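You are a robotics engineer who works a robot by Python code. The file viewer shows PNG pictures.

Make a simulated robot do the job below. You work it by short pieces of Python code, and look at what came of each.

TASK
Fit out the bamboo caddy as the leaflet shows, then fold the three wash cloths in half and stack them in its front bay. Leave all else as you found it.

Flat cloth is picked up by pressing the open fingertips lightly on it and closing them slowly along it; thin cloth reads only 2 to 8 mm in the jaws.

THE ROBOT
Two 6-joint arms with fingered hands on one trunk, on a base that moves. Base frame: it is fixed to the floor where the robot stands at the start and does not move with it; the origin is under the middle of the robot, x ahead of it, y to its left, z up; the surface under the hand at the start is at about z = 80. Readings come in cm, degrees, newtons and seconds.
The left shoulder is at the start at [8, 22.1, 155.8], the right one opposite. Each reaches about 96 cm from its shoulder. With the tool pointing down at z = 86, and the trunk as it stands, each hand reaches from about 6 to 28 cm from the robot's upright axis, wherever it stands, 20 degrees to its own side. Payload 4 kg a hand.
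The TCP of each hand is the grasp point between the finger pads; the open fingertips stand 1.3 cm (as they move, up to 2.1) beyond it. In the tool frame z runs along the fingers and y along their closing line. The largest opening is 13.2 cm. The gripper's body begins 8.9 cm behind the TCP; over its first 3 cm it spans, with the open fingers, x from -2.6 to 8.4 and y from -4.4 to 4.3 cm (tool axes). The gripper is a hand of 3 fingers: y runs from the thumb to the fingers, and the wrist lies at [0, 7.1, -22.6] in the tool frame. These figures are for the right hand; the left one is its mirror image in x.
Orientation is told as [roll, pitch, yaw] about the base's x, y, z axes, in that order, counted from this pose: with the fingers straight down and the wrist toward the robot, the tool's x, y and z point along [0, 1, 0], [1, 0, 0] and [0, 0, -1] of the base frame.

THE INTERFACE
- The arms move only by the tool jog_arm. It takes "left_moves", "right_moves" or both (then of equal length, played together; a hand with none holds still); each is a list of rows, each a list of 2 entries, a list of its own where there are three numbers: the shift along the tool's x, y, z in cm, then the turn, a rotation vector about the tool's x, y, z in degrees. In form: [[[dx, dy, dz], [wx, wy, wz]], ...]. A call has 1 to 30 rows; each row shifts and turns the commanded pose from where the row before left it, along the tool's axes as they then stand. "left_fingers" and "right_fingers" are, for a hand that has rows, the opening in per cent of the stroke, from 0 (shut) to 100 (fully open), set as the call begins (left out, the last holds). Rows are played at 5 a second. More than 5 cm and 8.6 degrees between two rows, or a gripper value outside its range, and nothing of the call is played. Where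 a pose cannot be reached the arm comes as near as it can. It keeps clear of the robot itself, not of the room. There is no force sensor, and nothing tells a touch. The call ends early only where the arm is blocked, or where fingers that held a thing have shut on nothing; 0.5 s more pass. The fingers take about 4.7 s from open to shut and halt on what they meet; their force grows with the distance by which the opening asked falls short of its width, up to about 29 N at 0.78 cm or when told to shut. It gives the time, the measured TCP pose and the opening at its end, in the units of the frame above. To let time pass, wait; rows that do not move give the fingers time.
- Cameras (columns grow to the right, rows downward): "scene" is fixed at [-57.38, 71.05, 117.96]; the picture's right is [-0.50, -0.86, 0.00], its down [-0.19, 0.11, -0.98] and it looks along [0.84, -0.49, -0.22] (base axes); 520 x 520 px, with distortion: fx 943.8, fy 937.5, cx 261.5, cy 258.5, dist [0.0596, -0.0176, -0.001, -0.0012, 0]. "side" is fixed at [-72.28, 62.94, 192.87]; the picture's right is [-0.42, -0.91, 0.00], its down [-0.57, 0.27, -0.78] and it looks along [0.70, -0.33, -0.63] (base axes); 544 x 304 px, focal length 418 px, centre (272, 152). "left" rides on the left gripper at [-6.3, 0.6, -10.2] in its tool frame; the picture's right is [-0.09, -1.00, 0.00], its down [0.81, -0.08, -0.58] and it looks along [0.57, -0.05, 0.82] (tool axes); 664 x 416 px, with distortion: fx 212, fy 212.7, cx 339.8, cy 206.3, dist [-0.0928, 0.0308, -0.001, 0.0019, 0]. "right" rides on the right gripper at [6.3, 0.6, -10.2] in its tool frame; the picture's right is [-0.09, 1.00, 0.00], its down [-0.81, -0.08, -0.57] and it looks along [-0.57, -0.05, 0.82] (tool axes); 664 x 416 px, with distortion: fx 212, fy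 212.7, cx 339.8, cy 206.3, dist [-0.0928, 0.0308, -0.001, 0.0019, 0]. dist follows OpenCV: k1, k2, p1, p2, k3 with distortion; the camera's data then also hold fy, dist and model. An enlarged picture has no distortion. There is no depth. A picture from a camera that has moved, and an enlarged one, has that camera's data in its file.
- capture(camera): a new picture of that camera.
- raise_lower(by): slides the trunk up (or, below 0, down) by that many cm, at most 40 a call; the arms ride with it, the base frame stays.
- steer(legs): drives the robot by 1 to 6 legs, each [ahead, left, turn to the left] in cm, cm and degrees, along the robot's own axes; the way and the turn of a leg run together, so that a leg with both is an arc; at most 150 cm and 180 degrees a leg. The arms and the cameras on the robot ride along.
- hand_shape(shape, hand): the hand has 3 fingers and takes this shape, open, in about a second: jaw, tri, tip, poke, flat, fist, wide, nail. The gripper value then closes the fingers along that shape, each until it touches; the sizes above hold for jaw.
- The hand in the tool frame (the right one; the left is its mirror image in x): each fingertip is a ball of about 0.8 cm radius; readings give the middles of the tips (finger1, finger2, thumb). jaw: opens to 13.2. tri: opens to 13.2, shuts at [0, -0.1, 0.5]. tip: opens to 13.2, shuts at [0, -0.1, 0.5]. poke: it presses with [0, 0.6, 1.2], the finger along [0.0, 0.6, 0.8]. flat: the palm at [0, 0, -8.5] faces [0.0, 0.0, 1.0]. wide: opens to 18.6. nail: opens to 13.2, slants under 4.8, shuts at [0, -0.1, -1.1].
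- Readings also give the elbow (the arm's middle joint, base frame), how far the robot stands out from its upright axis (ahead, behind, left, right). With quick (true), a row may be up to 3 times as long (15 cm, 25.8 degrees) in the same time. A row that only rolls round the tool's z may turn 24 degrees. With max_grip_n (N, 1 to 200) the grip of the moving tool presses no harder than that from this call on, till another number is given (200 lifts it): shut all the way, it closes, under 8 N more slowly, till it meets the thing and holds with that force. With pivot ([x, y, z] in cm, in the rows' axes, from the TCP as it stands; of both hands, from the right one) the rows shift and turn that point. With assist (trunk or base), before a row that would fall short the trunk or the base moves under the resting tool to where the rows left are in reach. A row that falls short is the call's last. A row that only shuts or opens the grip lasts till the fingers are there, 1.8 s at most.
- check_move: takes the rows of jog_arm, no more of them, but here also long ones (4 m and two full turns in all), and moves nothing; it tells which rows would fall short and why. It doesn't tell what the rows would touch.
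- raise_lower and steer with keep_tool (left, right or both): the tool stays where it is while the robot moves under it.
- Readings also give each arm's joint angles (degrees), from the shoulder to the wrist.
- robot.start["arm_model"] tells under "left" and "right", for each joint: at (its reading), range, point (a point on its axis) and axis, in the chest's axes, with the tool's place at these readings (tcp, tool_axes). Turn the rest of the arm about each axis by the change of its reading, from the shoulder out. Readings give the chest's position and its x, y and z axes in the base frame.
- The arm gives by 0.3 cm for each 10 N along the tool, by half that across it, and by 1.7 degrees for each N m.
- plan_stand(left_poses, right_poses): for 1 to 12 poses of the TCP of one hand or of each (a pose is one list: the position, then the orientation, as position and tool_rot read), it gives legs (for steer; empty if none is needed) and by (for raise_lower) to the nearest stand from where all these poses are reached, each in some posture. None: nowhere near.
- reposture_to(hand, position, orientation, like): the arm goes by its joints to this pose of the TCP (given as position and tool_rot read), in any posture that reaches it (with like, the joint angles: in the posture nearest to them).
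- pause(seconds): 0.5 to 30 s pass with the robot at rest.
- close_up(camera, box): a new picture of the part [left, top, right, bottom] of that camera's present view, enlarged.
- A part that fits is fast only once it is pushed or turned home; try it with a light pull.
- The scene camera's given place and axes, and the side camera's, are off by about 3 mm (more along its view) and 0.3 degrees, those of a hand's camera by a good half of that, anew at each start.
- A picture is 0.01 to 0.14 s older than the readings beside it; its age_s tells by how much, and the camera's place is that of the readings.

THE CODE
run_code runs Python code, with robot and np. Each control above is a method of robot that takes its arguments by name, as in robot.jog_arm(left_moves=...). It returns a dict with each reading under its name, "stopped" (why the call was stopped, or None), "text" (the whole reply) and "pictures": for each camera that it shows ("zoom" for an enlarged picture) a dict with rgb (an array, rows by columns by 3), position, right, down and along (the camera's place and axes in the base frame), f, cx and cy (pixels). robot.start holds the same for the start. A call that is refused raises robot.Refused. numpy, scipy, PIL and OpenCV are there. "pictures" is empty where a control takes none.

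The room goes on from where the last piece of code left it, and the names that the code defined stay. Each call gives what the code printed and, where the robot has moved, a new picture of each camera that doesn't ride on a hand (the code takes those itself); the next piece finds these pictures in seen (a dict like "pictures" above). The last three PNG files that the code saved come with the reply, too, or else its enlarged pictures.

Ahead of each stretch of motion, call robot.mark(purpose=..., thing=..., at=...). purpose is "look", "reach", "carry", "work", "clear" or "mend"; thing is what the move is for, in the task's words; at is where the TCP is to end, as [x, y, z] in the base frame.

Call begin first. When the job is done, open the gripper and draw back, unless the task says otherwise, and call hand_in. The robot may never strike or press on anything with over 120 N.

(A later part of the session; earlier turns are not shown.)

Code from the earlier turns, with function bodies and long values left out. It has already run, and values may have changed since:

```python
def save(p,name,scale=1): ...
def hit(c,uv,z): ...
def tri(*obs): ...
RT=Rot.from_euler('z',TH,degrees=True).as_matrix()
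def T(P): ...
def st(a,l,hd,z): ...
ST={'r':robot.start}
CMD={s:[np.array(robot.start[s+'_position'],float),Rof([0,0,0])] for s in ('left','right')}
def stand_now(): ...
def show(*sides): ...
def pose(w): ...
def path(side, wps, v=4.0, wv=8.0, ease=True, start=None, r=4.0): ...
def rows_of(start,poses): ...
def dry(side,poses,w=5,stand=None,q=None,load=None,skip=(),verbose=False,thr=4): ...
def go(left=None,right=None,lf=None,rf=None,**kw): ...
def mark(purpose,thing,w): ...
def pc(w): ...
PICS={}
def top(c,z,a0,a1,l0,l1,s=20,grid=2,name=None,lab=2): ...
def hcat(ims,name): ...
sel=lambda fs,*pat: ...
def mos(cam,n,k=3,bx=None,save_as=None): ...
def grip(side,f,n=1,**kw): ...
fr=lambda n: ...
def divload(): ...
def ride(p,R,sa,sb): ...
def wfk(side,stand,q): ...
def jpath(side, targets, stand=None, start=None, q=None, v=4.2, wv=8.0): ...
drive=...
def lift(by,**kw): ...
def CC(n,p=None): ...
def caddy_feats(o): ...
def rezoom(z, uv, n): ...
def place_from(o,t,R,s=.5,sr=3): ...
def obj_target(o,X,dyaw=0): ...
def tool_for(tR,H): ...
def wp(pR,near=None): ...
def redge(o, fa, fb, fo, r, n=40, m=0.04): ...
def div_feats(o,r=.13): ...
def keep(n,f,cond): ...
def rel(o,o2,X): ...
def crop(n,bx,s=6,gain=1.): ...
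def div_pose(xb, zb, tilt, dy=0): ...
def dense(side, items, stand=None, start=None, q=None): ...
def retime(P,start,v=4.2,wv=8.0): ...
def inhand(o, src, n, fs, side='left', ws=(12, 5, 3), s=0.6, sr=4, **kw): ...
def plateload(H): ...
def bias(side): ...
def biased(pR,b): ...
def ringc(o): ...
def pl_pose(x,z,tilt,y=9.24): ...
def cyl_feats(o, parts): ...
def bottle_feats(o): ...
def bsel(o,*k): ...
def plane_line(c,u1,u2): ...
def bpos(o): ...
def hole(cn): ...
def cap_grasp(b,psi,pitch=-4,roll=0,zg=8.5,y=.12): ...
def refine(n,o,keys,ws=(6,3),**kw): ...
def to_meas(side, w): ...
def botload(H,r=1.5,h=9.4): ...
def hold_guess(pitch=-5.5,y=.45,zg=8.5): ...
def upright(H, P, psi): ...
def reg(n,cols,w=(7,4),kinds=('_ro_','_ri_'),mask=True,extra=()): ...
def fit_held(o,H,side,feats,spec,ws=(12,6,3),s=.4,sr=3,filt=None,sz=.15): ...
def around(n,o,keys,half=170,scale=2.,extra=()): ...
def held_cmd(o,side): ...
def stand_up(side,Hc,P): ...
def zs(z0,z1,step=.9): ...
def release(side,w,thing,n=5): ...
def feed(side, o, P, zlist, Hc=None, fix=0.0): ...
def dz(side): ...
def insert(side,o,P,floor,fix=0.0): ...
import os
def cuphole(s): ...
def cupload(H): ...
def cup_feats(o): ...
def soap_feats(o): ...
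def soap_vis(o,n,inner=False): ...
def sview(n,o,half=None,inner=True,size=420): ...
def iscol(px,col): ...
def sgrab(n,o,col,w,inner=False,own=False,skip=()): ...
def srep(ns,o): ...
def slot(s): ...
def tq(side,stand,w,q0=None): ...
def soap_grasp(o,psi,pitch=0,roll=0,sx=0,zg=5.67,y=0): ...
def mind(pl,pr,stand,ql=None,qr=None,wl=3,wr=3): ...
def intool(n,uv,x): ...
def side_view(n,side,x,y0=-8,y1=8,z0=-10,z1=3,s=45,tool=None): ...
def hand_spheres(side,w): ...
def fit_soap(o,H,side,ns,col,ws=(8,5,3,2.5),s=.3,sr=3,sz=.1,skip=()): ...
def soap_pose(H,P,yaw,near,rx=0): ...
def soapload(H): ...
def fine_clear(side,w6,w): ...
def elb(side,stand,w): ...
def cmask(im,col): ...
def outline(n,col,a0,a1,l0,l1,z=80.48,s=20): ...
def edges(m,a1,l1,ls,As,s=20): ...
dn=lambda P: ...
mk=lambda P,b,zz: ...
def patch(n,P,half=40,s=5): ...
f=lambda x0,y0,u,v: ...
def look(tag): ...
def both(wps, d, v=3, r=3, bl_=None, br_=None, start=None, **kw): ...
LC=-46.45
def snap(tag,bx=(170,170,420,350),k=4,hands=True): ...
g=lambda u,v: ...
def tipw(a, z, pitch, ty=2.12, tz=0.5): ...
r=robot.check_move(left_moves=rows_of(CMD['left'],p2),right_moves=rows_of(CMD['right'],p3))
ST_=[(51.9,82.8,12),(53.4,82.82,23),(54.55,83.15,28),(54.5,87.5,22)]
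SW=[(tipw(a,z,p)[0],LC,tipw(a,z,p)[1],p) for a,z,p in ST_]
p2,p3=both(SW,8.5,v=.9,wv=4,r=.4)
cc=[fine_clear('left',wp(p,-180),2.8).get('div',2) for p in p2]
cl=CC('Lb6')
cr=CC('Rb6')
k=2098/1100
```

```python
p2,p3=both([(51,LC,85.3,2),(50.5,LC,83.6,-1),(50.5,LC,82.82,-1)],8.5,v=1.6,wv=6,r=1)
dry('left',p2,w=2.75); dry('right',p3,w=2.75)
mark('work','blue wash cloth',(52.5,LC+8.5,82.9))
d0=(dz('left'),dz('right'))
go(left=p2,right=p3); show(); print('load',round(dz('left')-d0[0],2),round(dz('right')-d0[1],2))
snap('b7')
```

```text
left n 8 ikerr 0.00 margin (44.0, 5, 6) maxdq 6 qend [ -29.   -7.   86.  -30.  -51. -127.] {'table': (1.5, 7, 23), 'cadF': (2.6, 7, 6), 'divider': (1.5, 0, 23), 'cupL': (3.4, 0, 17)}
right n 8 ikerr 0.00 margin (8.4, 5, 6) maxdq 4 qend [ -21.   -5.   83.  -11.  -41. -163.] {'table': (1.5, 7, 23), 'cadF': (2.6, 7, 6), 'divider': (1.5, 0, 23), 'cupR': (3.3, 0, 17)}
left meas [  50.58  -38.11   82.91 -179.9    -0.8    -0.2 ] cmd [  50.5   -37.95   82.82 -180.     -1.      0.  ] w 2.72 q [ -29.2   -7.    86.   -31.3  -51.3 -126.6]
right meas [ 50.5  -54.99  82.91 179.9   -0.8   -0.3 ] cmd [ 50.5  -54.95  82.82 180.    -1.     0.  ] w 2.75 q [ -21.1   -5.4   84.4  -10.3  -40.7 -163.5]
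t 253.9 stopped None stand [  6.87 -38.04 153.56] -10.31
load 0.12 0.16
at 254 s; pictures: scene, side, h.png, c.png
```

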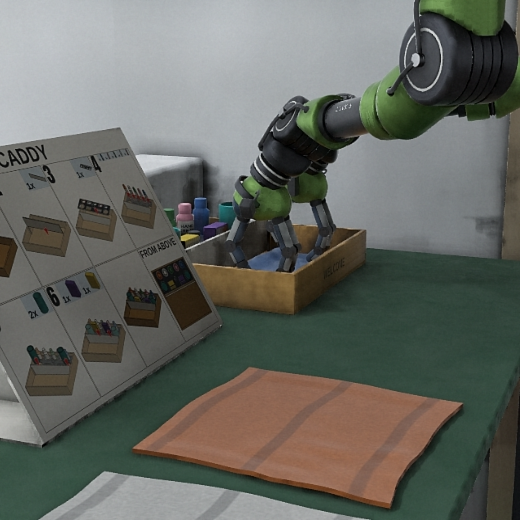

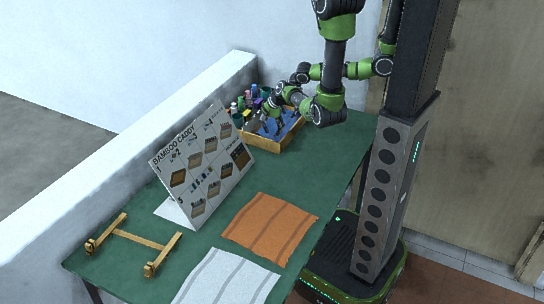

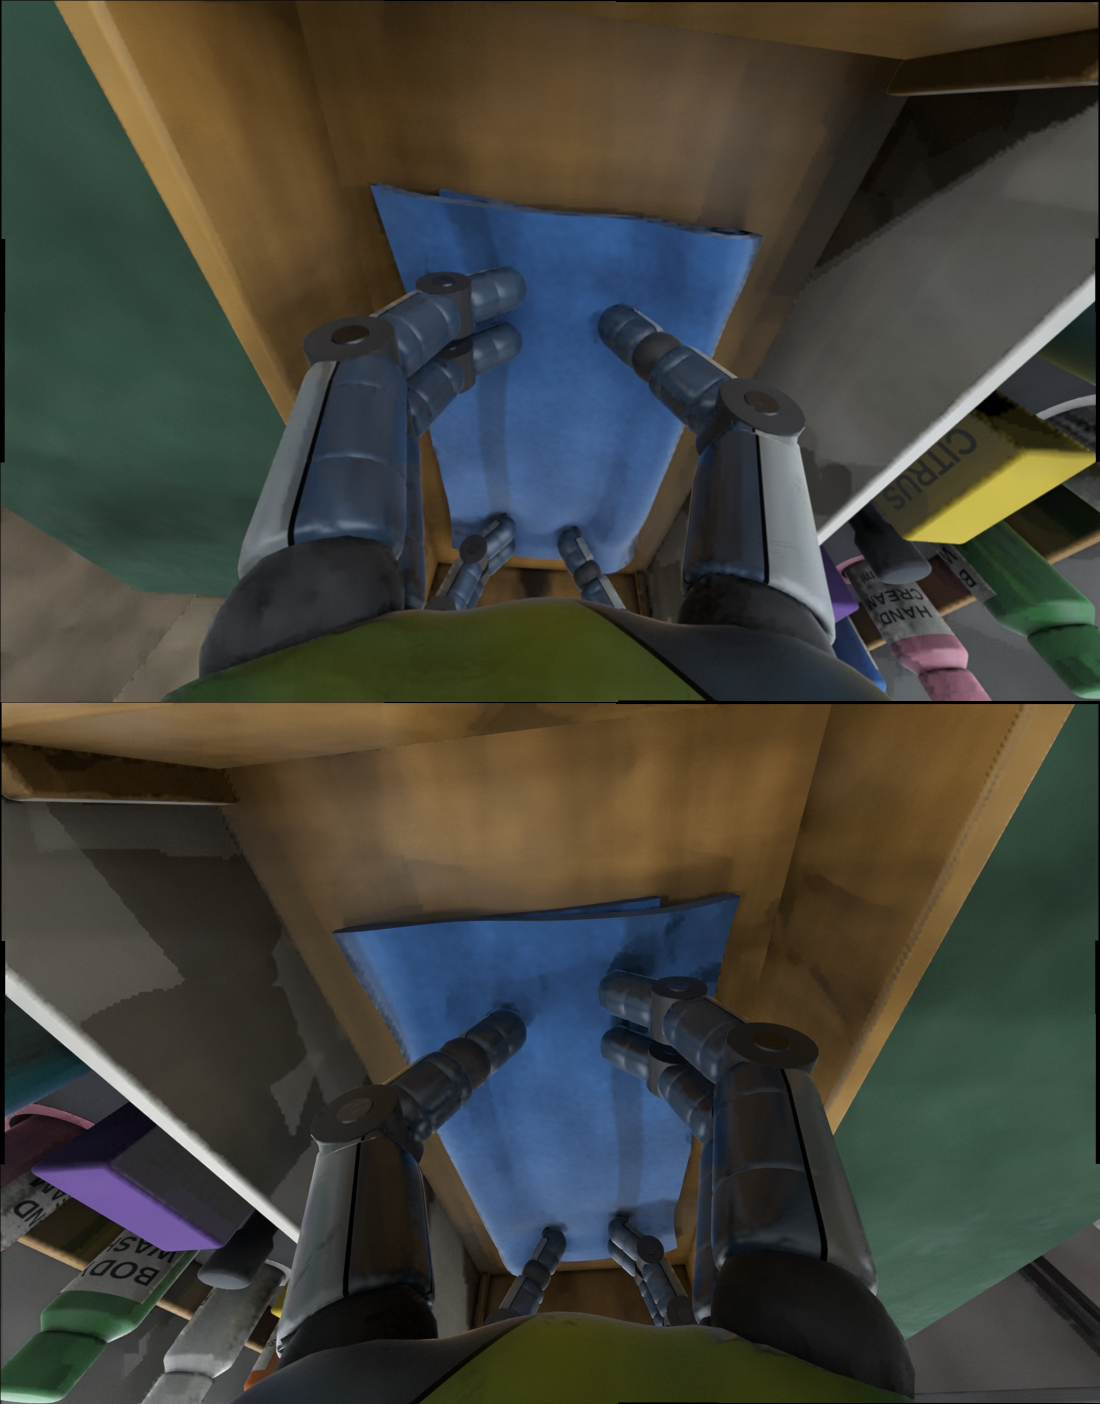

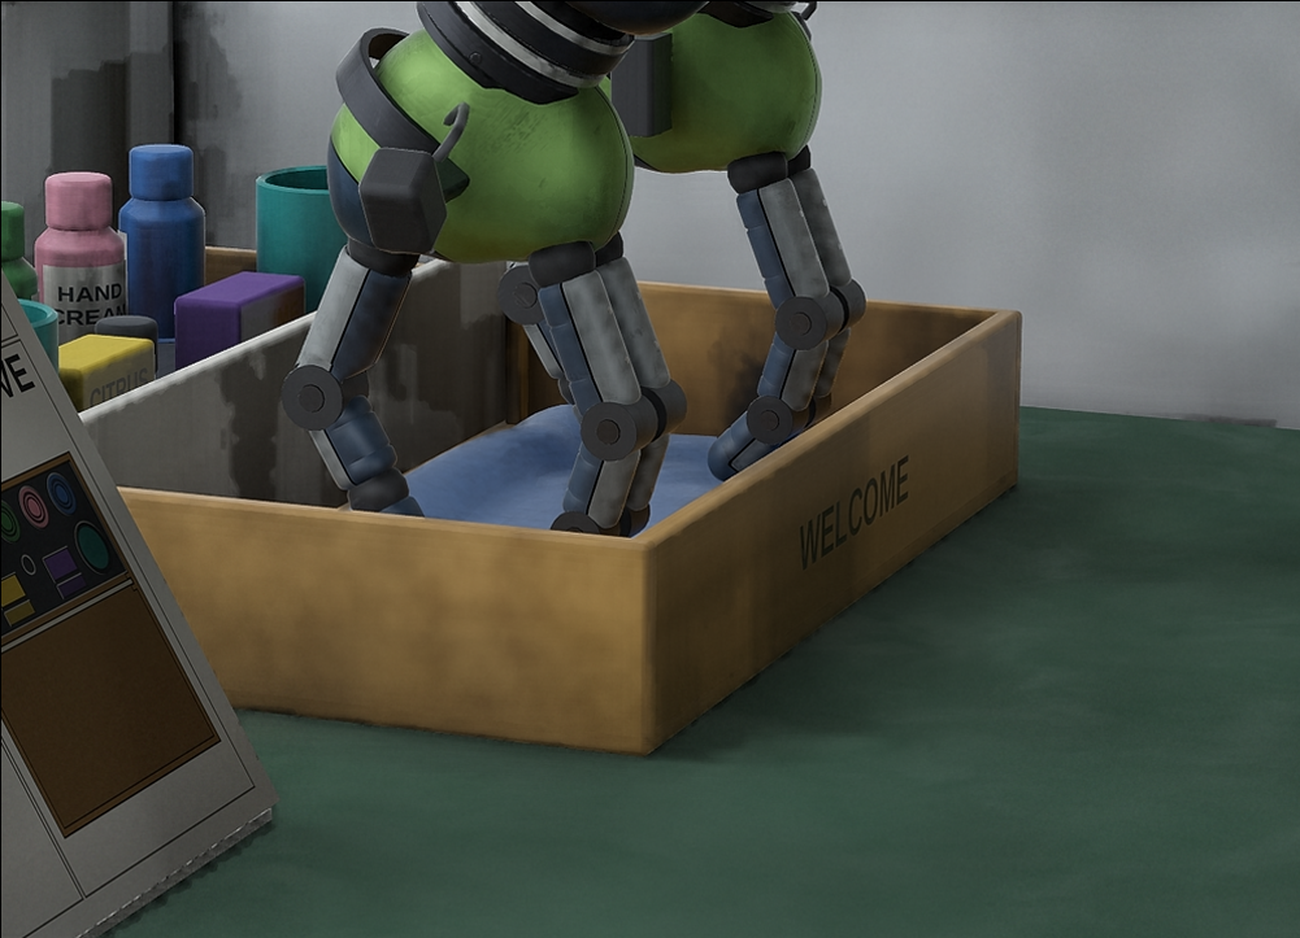

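```python
p2,p3=both([(51.5,LC,82.82,-1)],8.5,v=.4,ease=False)
go(left=p2,right=p3); show()
snap('b8')
hcat([top(CC('Lb8'),81.5,42,61,-42,-31,s=40,grid=1),top(CC('Rb8'),81.5,42,61,-62,-51,s=40,grid=1)],'h.png'); os.remove('c.png')
```

```text
left meas [  51.43  -38.08   82.88 -179.9    -1.     -0.2 ] cmd [  51.5   -37.95   82.82 -180.     -1.      0.  ] w 2.75 q [ -28.1   -5.9   84.9  -30.6  -50.9 -127.9]
right meas [ 51.41 -54.97  82.87 179.9   -0.9   -0.2 ] cmd [ 51.5  -54.95  82.82 180.    -1.     0.  ] w 2.66 q [ -20.9   -3.9   82.8  -10.   -40.7 -163.9]
t 255.2 stopped None stand [  6.82 -38.05 153.56] -10.31
at 255 s; pictures: scene, side, h.png
```

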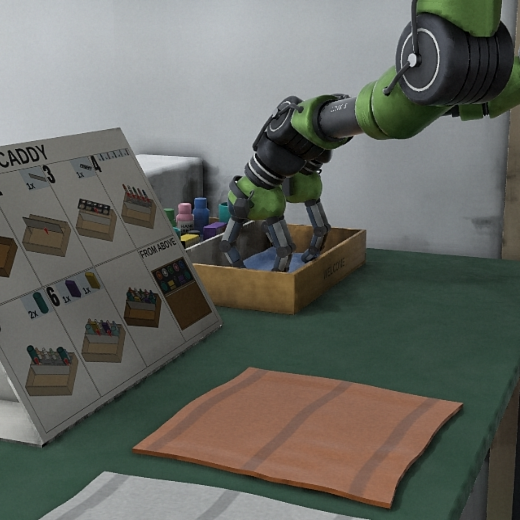

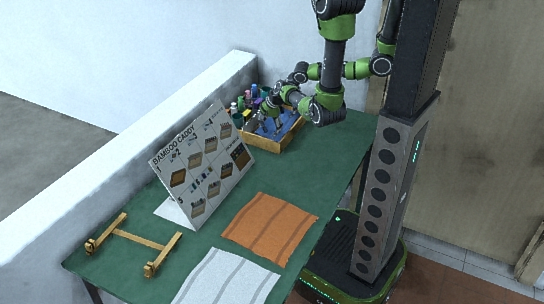

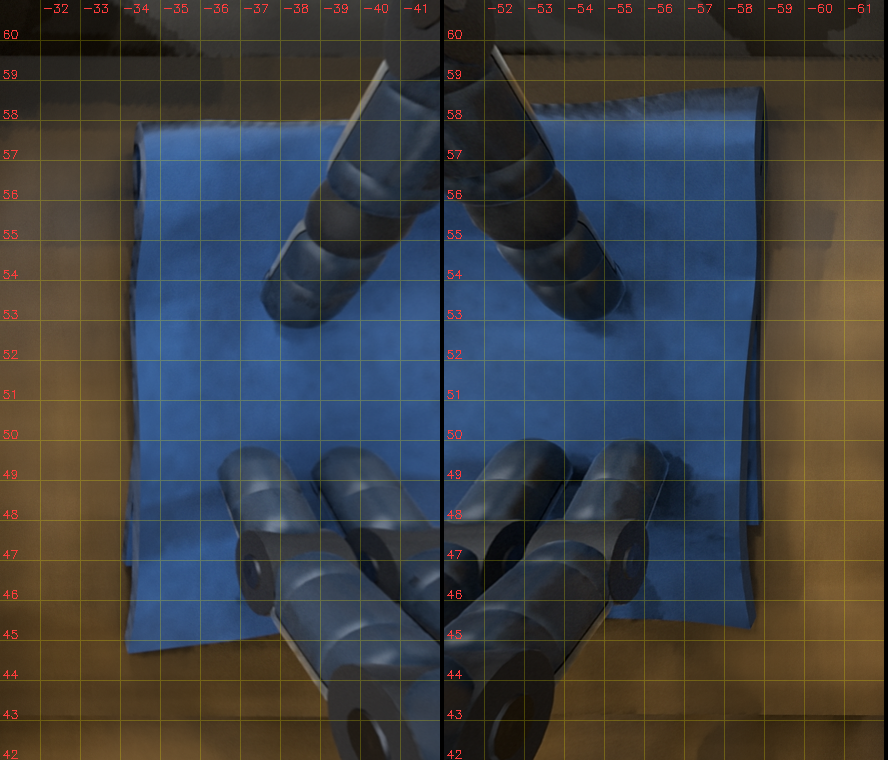

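```python
p2,p3=both([(51.2,LC,89.5,-1),(38,-44,91,-1)],9,v=3.5,r=3)
# keep the spacing while the tips are still low
dry('left',p2,w=3.4); dry('right',p3,w=3.4,thr=9)
p2[0]=pose(np.r_[51.5,LC+8.5,83.9,-180,-1,0]); p3[0]=pose(np.r_[51.5,LC-8.5,83.9,180,-1,0])
mark('clear','blue wash cloth',(38,-35,91))
go(left=p2,right=p3); show()
s1=st(6.8,1,-10.3,153.55)
PLo=np.array([26.3,17.7,81.7,-183.5,-1,0]); PRo=np.array([25.4,-.3,81.7,176.5,-1,0])
print(elb('left',s1,PLo),elb('right',s1,PRo),elb('left',s1,PLo+[1,0,13,0,0,0]))
snap('b9',bx=(170,170,420,350))
save(PICS['Cb9'],'c.png',1.2)
```

```text
left n 8 ikerr 0.00 margin (32.5, 2, 7) maxdq 7 qend [ -43.  -26.  115.  -33.  -67. -119.] {'table': (2.6, 0, 23), 'cadF': (2.9, 4, 21), 'divider': (2.3, 0, 8)}
right n 8 ikerr 0.00 margin (5.5, 5, 2) maxdq 7 qend [ -32.  -24.  114.  -17.  -54. -152.] {'wall': (7.7, 7, 46), 'table': (2.6, 0, 23), 'cadF': (2.9, 4, 21), 'cadR': (6.0, 1, 21), 'divider': (2.3, 0, 8), 'plate': (4.8, 0, 11), 'cupR': (4.7, 0, 8), 'purpleS': (6.0, 0, 8)}
left meas [  38.01  -35.22   90.92 -179.9    -1.2     0.  ] cmd [  38.  -35.   91. -180.   -1.    0.] w 2.78 q [ -44.4  -25.6  114.5  -33.6  -67.9 -118.1]
right meas [ 37.96 -53.06  91.07 179.9   -1.1   -0.1 ] cmd [ 38. -53.  91. 180.  -1.   0.] w 2.69 q [ -32.4  -25.   114.3  -17.   -53.8 -152.1]
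t 258.1 stopped None stand [  6.79 -38.03 153.56] -10.31
[-64. -46. 106. -46. -55. -83.] e0.0 lmin13 [-81. -19.  94. -40. -69. -93.] e0.0 lmin-37 [ -48.  -55.  132.  -37.  -58. -110.] e0.0 lmin13
at 258 s; pictures: scene, side, h.png, c.png
```

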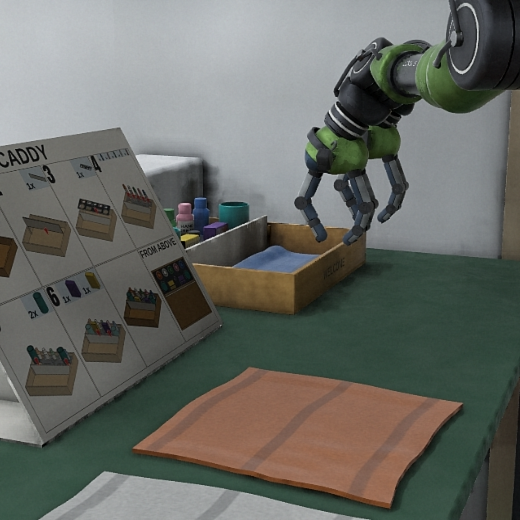

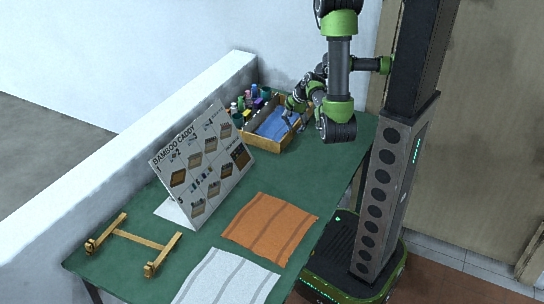

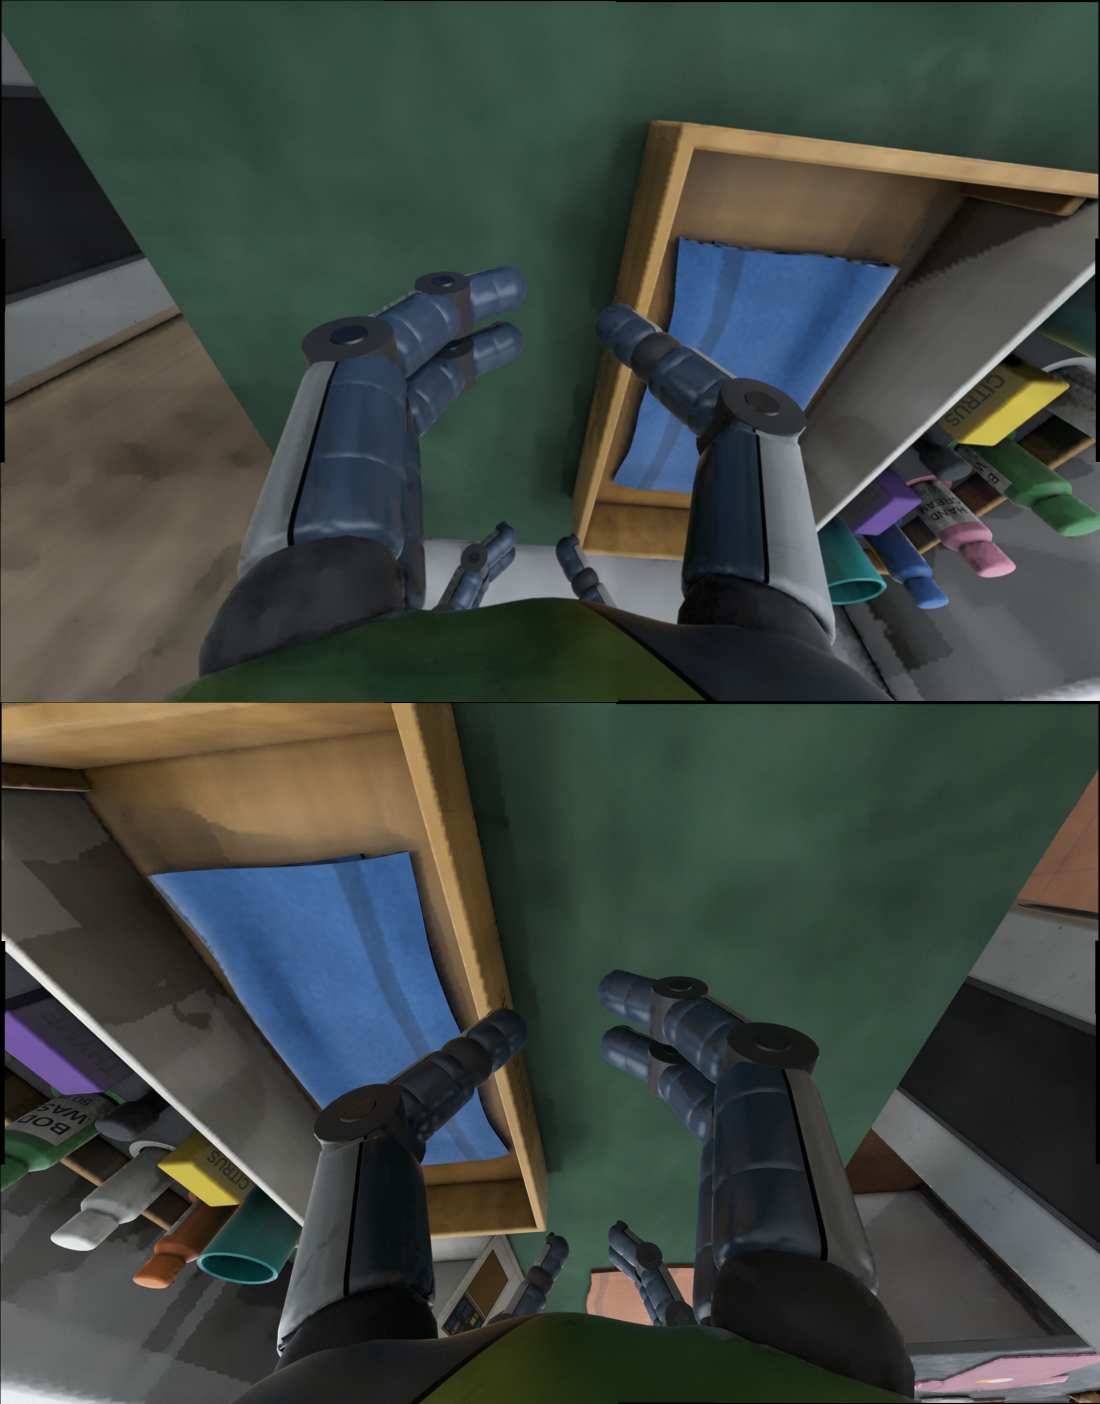

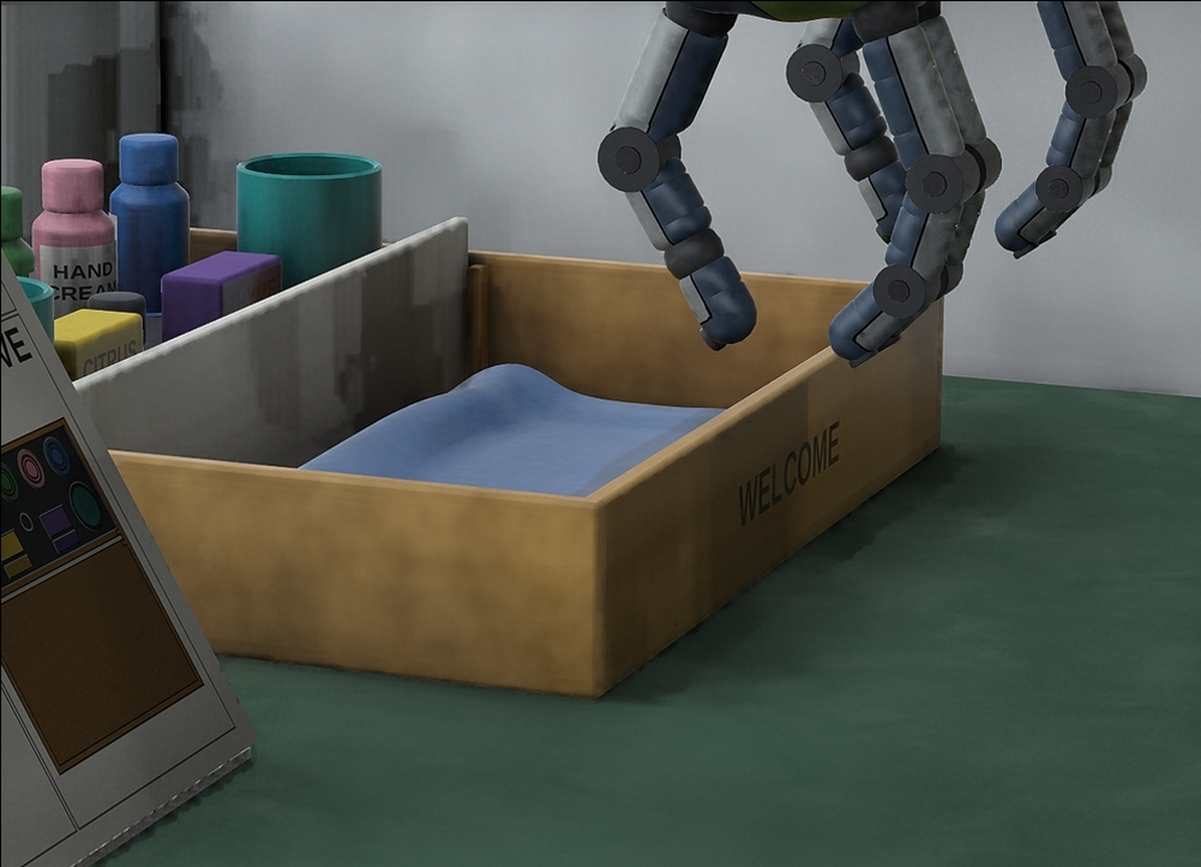

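```python
mark('reach','orange wash cloth',PLo)
drive(6.8,2,-10.3); show()
hv=np.array([0,0,1.7,0,0,0])
pl=path('left',[PLo+hv+[0,0,3,0,0,0],PLo+hv],v=3.5,r=2); pr=path('right',[PRo+hv+[0,0,3,0,0,0],PRo+hv],v=3.5,r=2); print(len(pl),len(pr))
dry('left',pl,w=3.4); dry('right',pr,w=3.4); md=mind(pl,pr,stand_now()); print(md)
if min(md)>3:
    go(left=pl,right=pr,lf=pc(3.4),rf=pc(3.4)); show()
    snap('o1',bx=(110,330,480,520),k=3)
    hcat([top(CC('Lo1'),80.44,11,42,10,25,s=28,grid=1),top(CC('Ro1'),80.44,11,42,-8,7,s=28,grid=1)],'t.png')
```

```text
left meas [  37.93    4.87   90.92 -179.7    -1.2    -0.1 ] cmd [  37.93    4.87   90.92 -179.7    -1.2    -0.1 ] w 2.78 q [ -44.4  -25.6  114.5  -33.6  -67.9 -118.1]
right meas [  37.93  -12.96   91.03 -179.9    -1.1    -0.2 ] cmd [  37.93  -12.96   91.03 -179.9    -1.1    -0.2 ] w 2.69 q [ -32.4  -25.   114.3  -17.1  -53.8 -152.1]
t 260.9 stopped None stand [  6.71   1.82 153.55] -10.1
8 8
left n 8 ikerr 0.00 margin (18.1, 1, 5) maxdq 10 qend [-65. -47. 109. -45. -58. -85.] {'table': (2.1, 7, 23)}
right n 8 ikerr 0.00 margin (23.8, 5, 0) maxdq 11 qend [-80. -21.  98. -40. -70. -95.] {'table': (2.1, 7, 23)}
[6.9, 6.9, 6.9, 7.0, 7.0, 7.0, 7.0, 7.0]
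left meas [ 26.34  17.95  83.36 176.6   -1.     0.  ] cmd [ 26.3  17.7  83.4 176.5  -1.    0. ] w 3.52 q [-69.4 -46.3 109.4 -44.3 -60.9 -82.3]
right meas [ 25.46  -0.12  83.43 176.6   -1.     0.2 ] cmd [ 25.4  -0.3  83.4 176.5  -1.    0. ] w 3.39 q [-80.4 -21.1  98.6 -40.  -70.2 -94.8]
t 263.9 stopped None stand [  6.68   2.32 153.55] -10.09
at 264 s; pictures: scene, side, h.png, c.png, t.png
```

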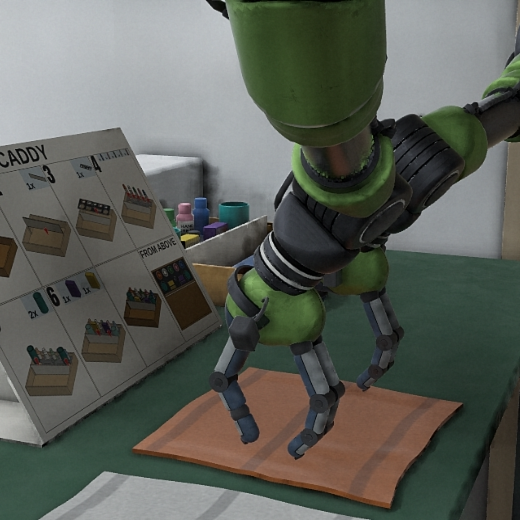

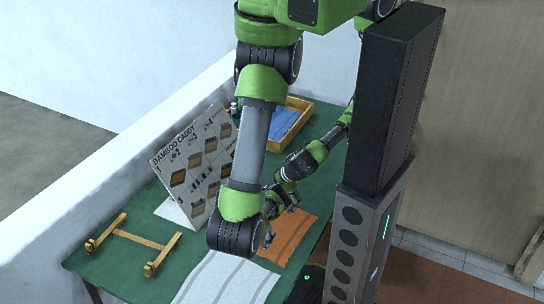

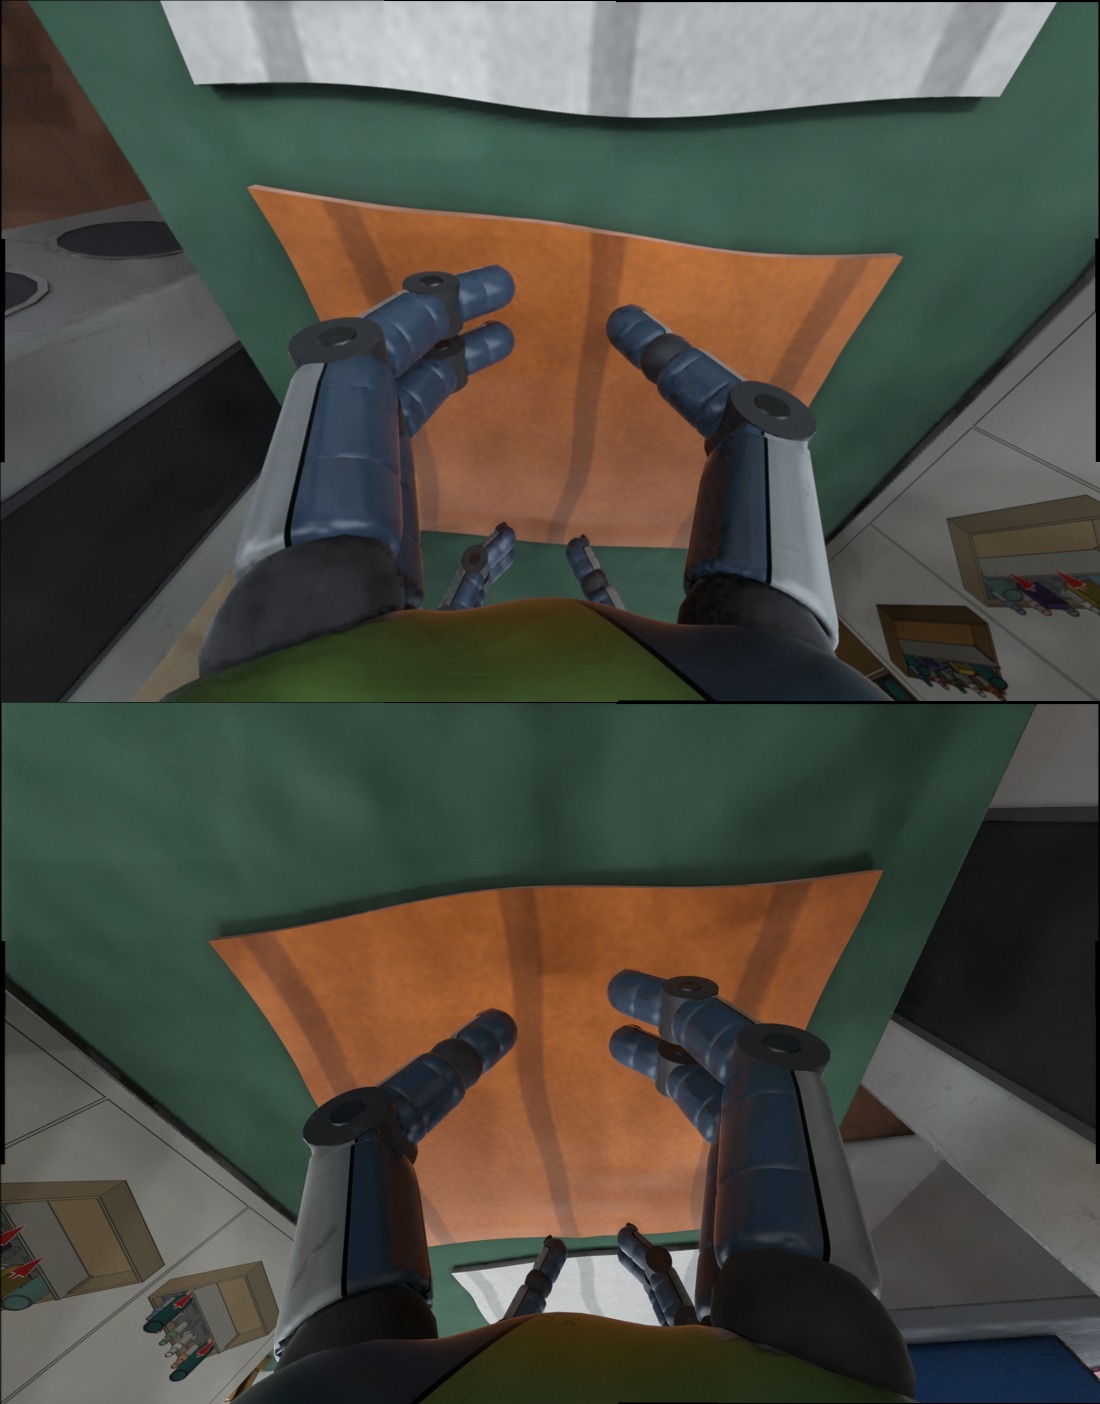

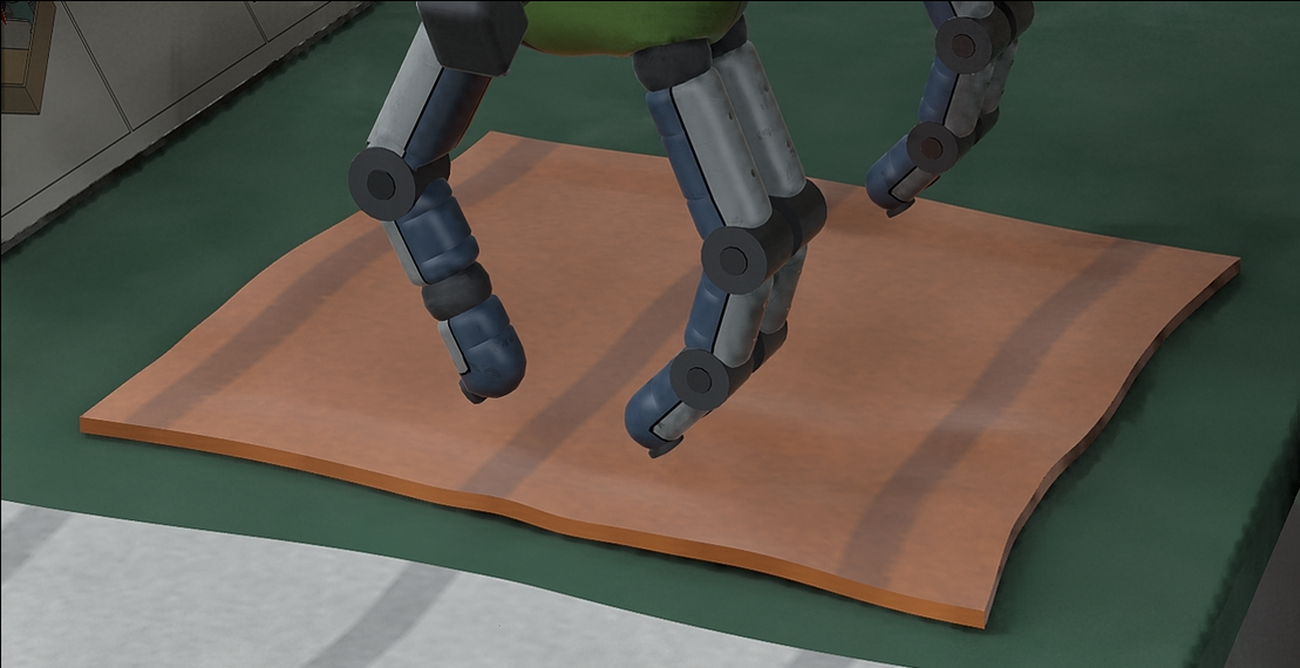

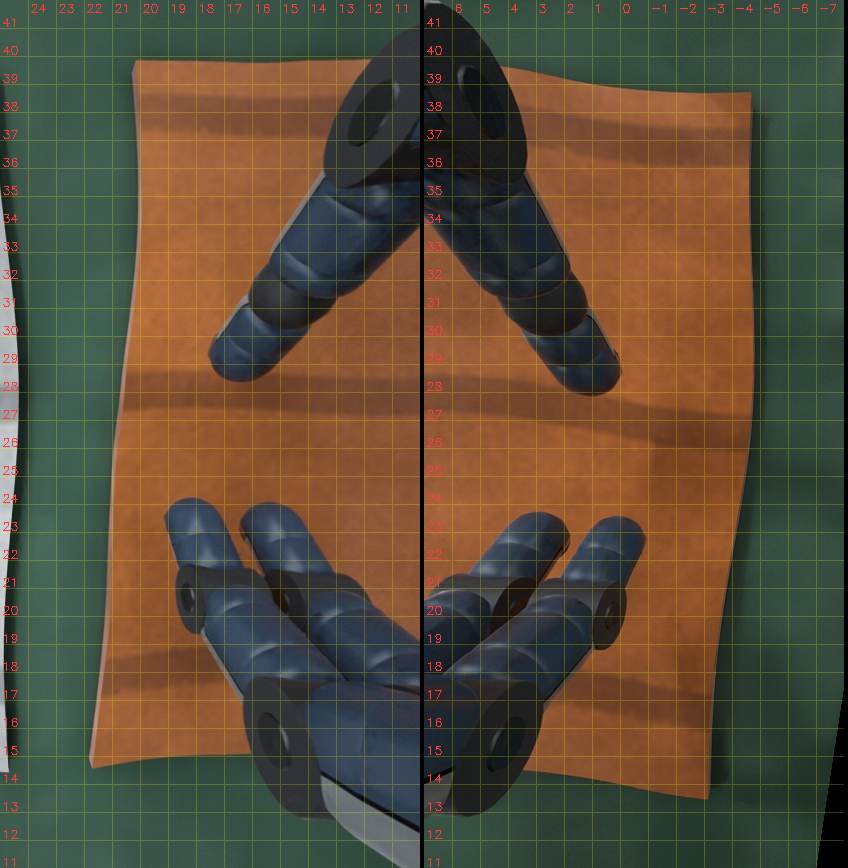

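```python
bl=np.r_[bias('left')[0]@RT,0,0,0]; br=np.r_[bias('right')[0]@RT,0,0,0]
PLo=np.array([26.2,17.35,81.7,-183.5,-1,0]); PRo=np.array([25.4,-.7,81.7,176.5,-1,0])
def press(PL_,PR_,zl=(82.9,82.3,81.9,81.6,81.38)):
    out=[]
    for side,P,b in (('left',PL_,bl),('right',PR_,br)):
        w0=wp(CMD[side],P[3]); out.append([pose(np.r_[(w0+(P+b-w0)*min(1,(i+1)/2))[:2],z+b[2],P[3:]]) for i,z in enumerate(zl)])
    go(left=out[0],right=out[1]); print('give',[round(dz(s)+b[2],2) for s,b in (('left',bl),('right',br))])
mark('work','orange wash cloth',PLo)
press(PLo,PRo); show()
go(left=[tuple(CMD['left'])]*11,right=[tuple(CMD['right'])]*11,lf=0,rf=0,max_grip_n=7.5); print(ST['r']['left_grip_width'],ST['r']['right_grip_width'],ST['r']['left_fingertips'],ST['r']['right_fingertips'])
go(left=[tuple(CMD['left'])],right=[tuple(CMD['right'])],lf=0,rf=0,max_grip_n=18); show(); print(ST['r']['left_fingertips'],ST['r']['right_fingertips'])
snap('o2',bx=(110,330,480,520),k=3)
```

```text
give [np.float64(0.28), np.float64(0.21)]
left meas [ 26.21  17.27  81.66 176.6   -0.8    0.  ] cmd [ 26.16  17.1   81.42 176.5   -1.     0.  ] w 3.58 q [-72.9 -44.1 105.5 -44.8 -62.  -78.4]
right meas [ 25.35  -0.71  81.59 176.6   -1.     0.2 ] cmd [ 25.34  -0.88  81.35 176.5   -1.     0.  ] w 3.49 q [-80.1 -20.9  95.2 -40.8 -67.5 -92.8]
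t 265.5 stopped None stand [  6.62   2.28 153.58] -10.09
1.22 1.38 [[-1.2, 1.21, 0.48], [1.28, 1.05, 0.39], [-0.03, -0.96, 0.21]] [[1.17, 1.35, 0.34], [-1.15, 1.17, 0.37], [-0.03, -0.94, 0.11]]
left meas [ 26.08  17.28  81.54 176.6   -1.1    0.  ] cmd [ 26.16  17.1   81.42 176.5   -1.     0.  ] w 0.93 q [-72.7 -44.  105.4 -44.5 -61.8 -78.5]
right meas [ 25.29  -0.68  81.5  176.6   -1.1    0.2 ] cmd [ 25.34  -0.88  81.35 176.5   -1.     0.  ] w 1.06 q [-80.1 -20.8  95.  -40.7 -67.4 -92.8]
t 269.9 stopped None stand [  6.57   2.31 153.56] -10.09
[[-1.22, 0.98, 0.43], [1.25, 0.76, 0.41], [-0.06, -0.83, 0.07]] [[1.14, 1.06, 0.39], [-1.16, 1.04, 0.35], [0.06, -0.83, 0.07]]
at 270 s; pictures: scene, side, h.png, c.png
```

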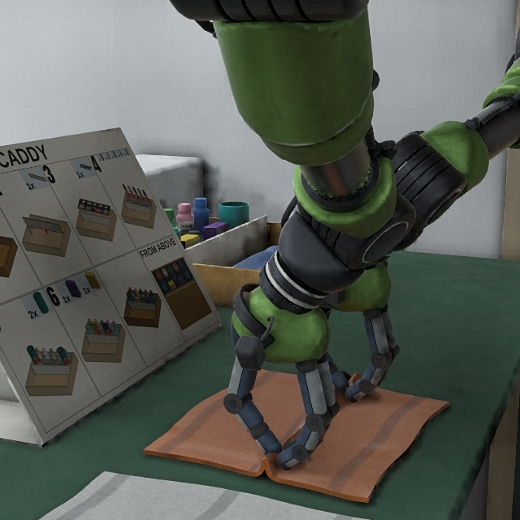

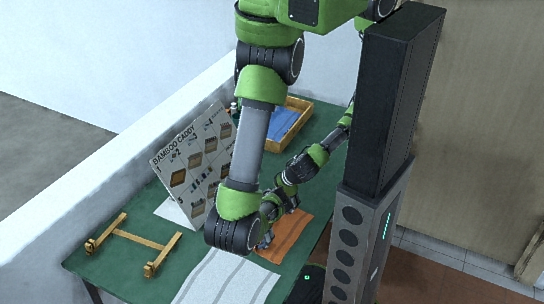

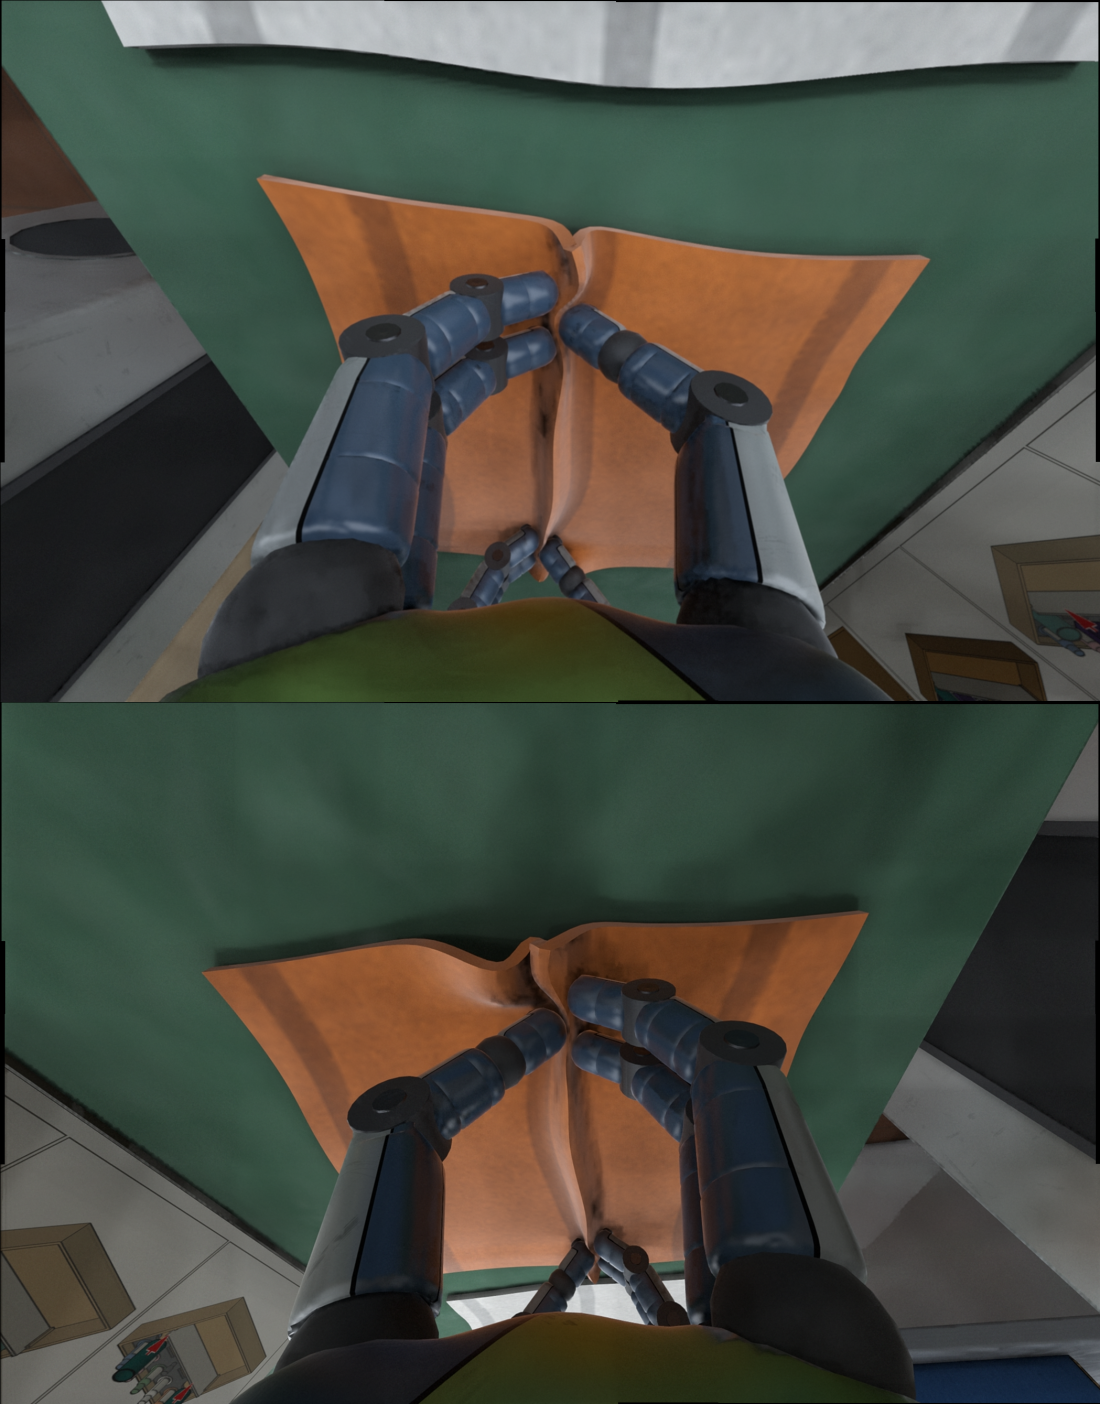

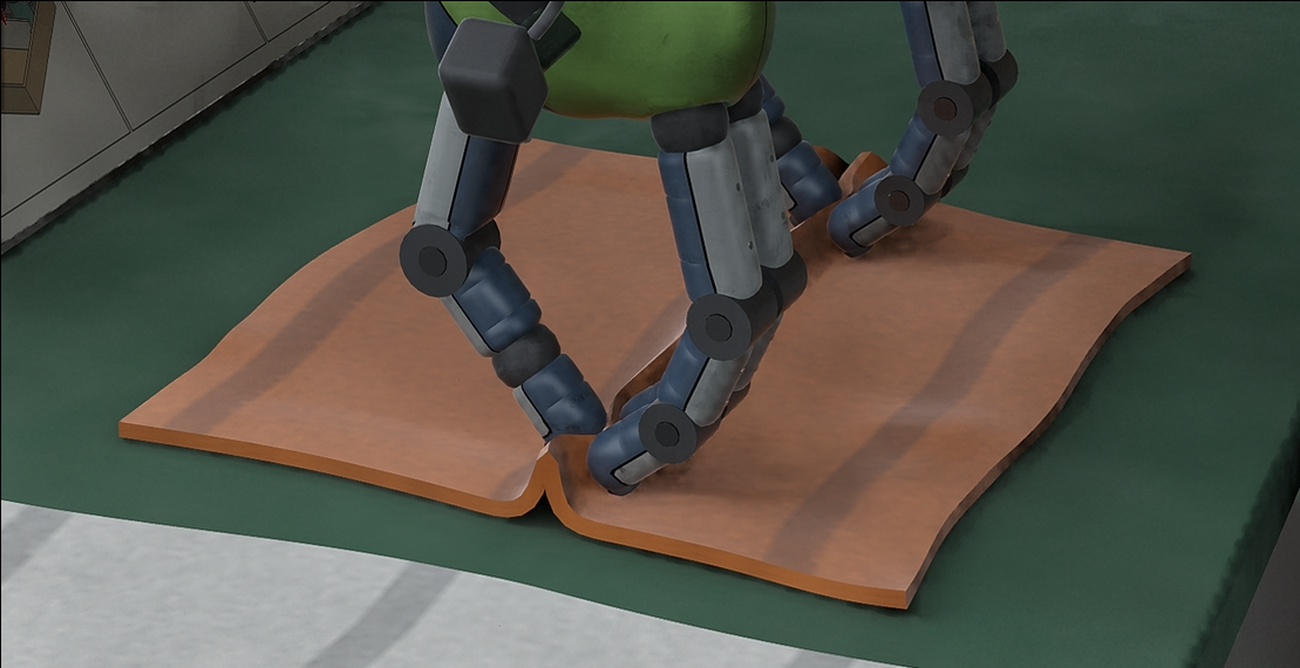

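```python
def rel(dv,v=1.6,r=2,yaw=0):
    out=[]
    for side,near in (('left',-180),('right',180)):
        w0=wp(CMD[side],near); out.append(path(side,[w0+np.r_[d,0,0,0] for d in dv],v=v,r=r))
    return out
pl,pr=rel([(0,0,3.3)],v=1.2)
mark('work','orange wash cloth',PLo+[0,0,13,0,0,0])
go(left=pl,right=pr); show(); print(ST['r']['left_fingertips'],ST['r']['right_fingertips'])
snap('o3',bx=(110,330,480,520),k=3)
hcat([crop(n,(750,300,1400,1150),1,1.3) for n in ('Lo3','Ro3')],'h.png')
```

```text
left meas [ 26.2   17.33  84.7  176.6   -1.     0.  ] cmd [ 26.16  17.1   84.72 176.5   -1.     0.  ] w 0.86 q [-72.3 -46.7 112.1 -43.2 -64.4 -82. ]
right meas [ 25.41  -0.67  84.67 176.6   -1.     0.2 ] cmd [ 25.34  -0.88  84.65 176.5   -1.     0.  ] w 0.96 q [-80.  -22.5 101.7 -39.6 -71.3 -96.3]
t 271.5 stopped None stand [  6.69   2.32 153.55] -10.09
[[-1.17, 0.92, 0.41], [1.25, 0.76, 0.41], [-0.06, -0.83, 0.07]] [[1.22, 0.96, 0.48], [-1.24, 0.95, 0.38], [0.08, -0.74, 0.06]]
at 271 s; pictures: scene, side, c.png, h.png
```

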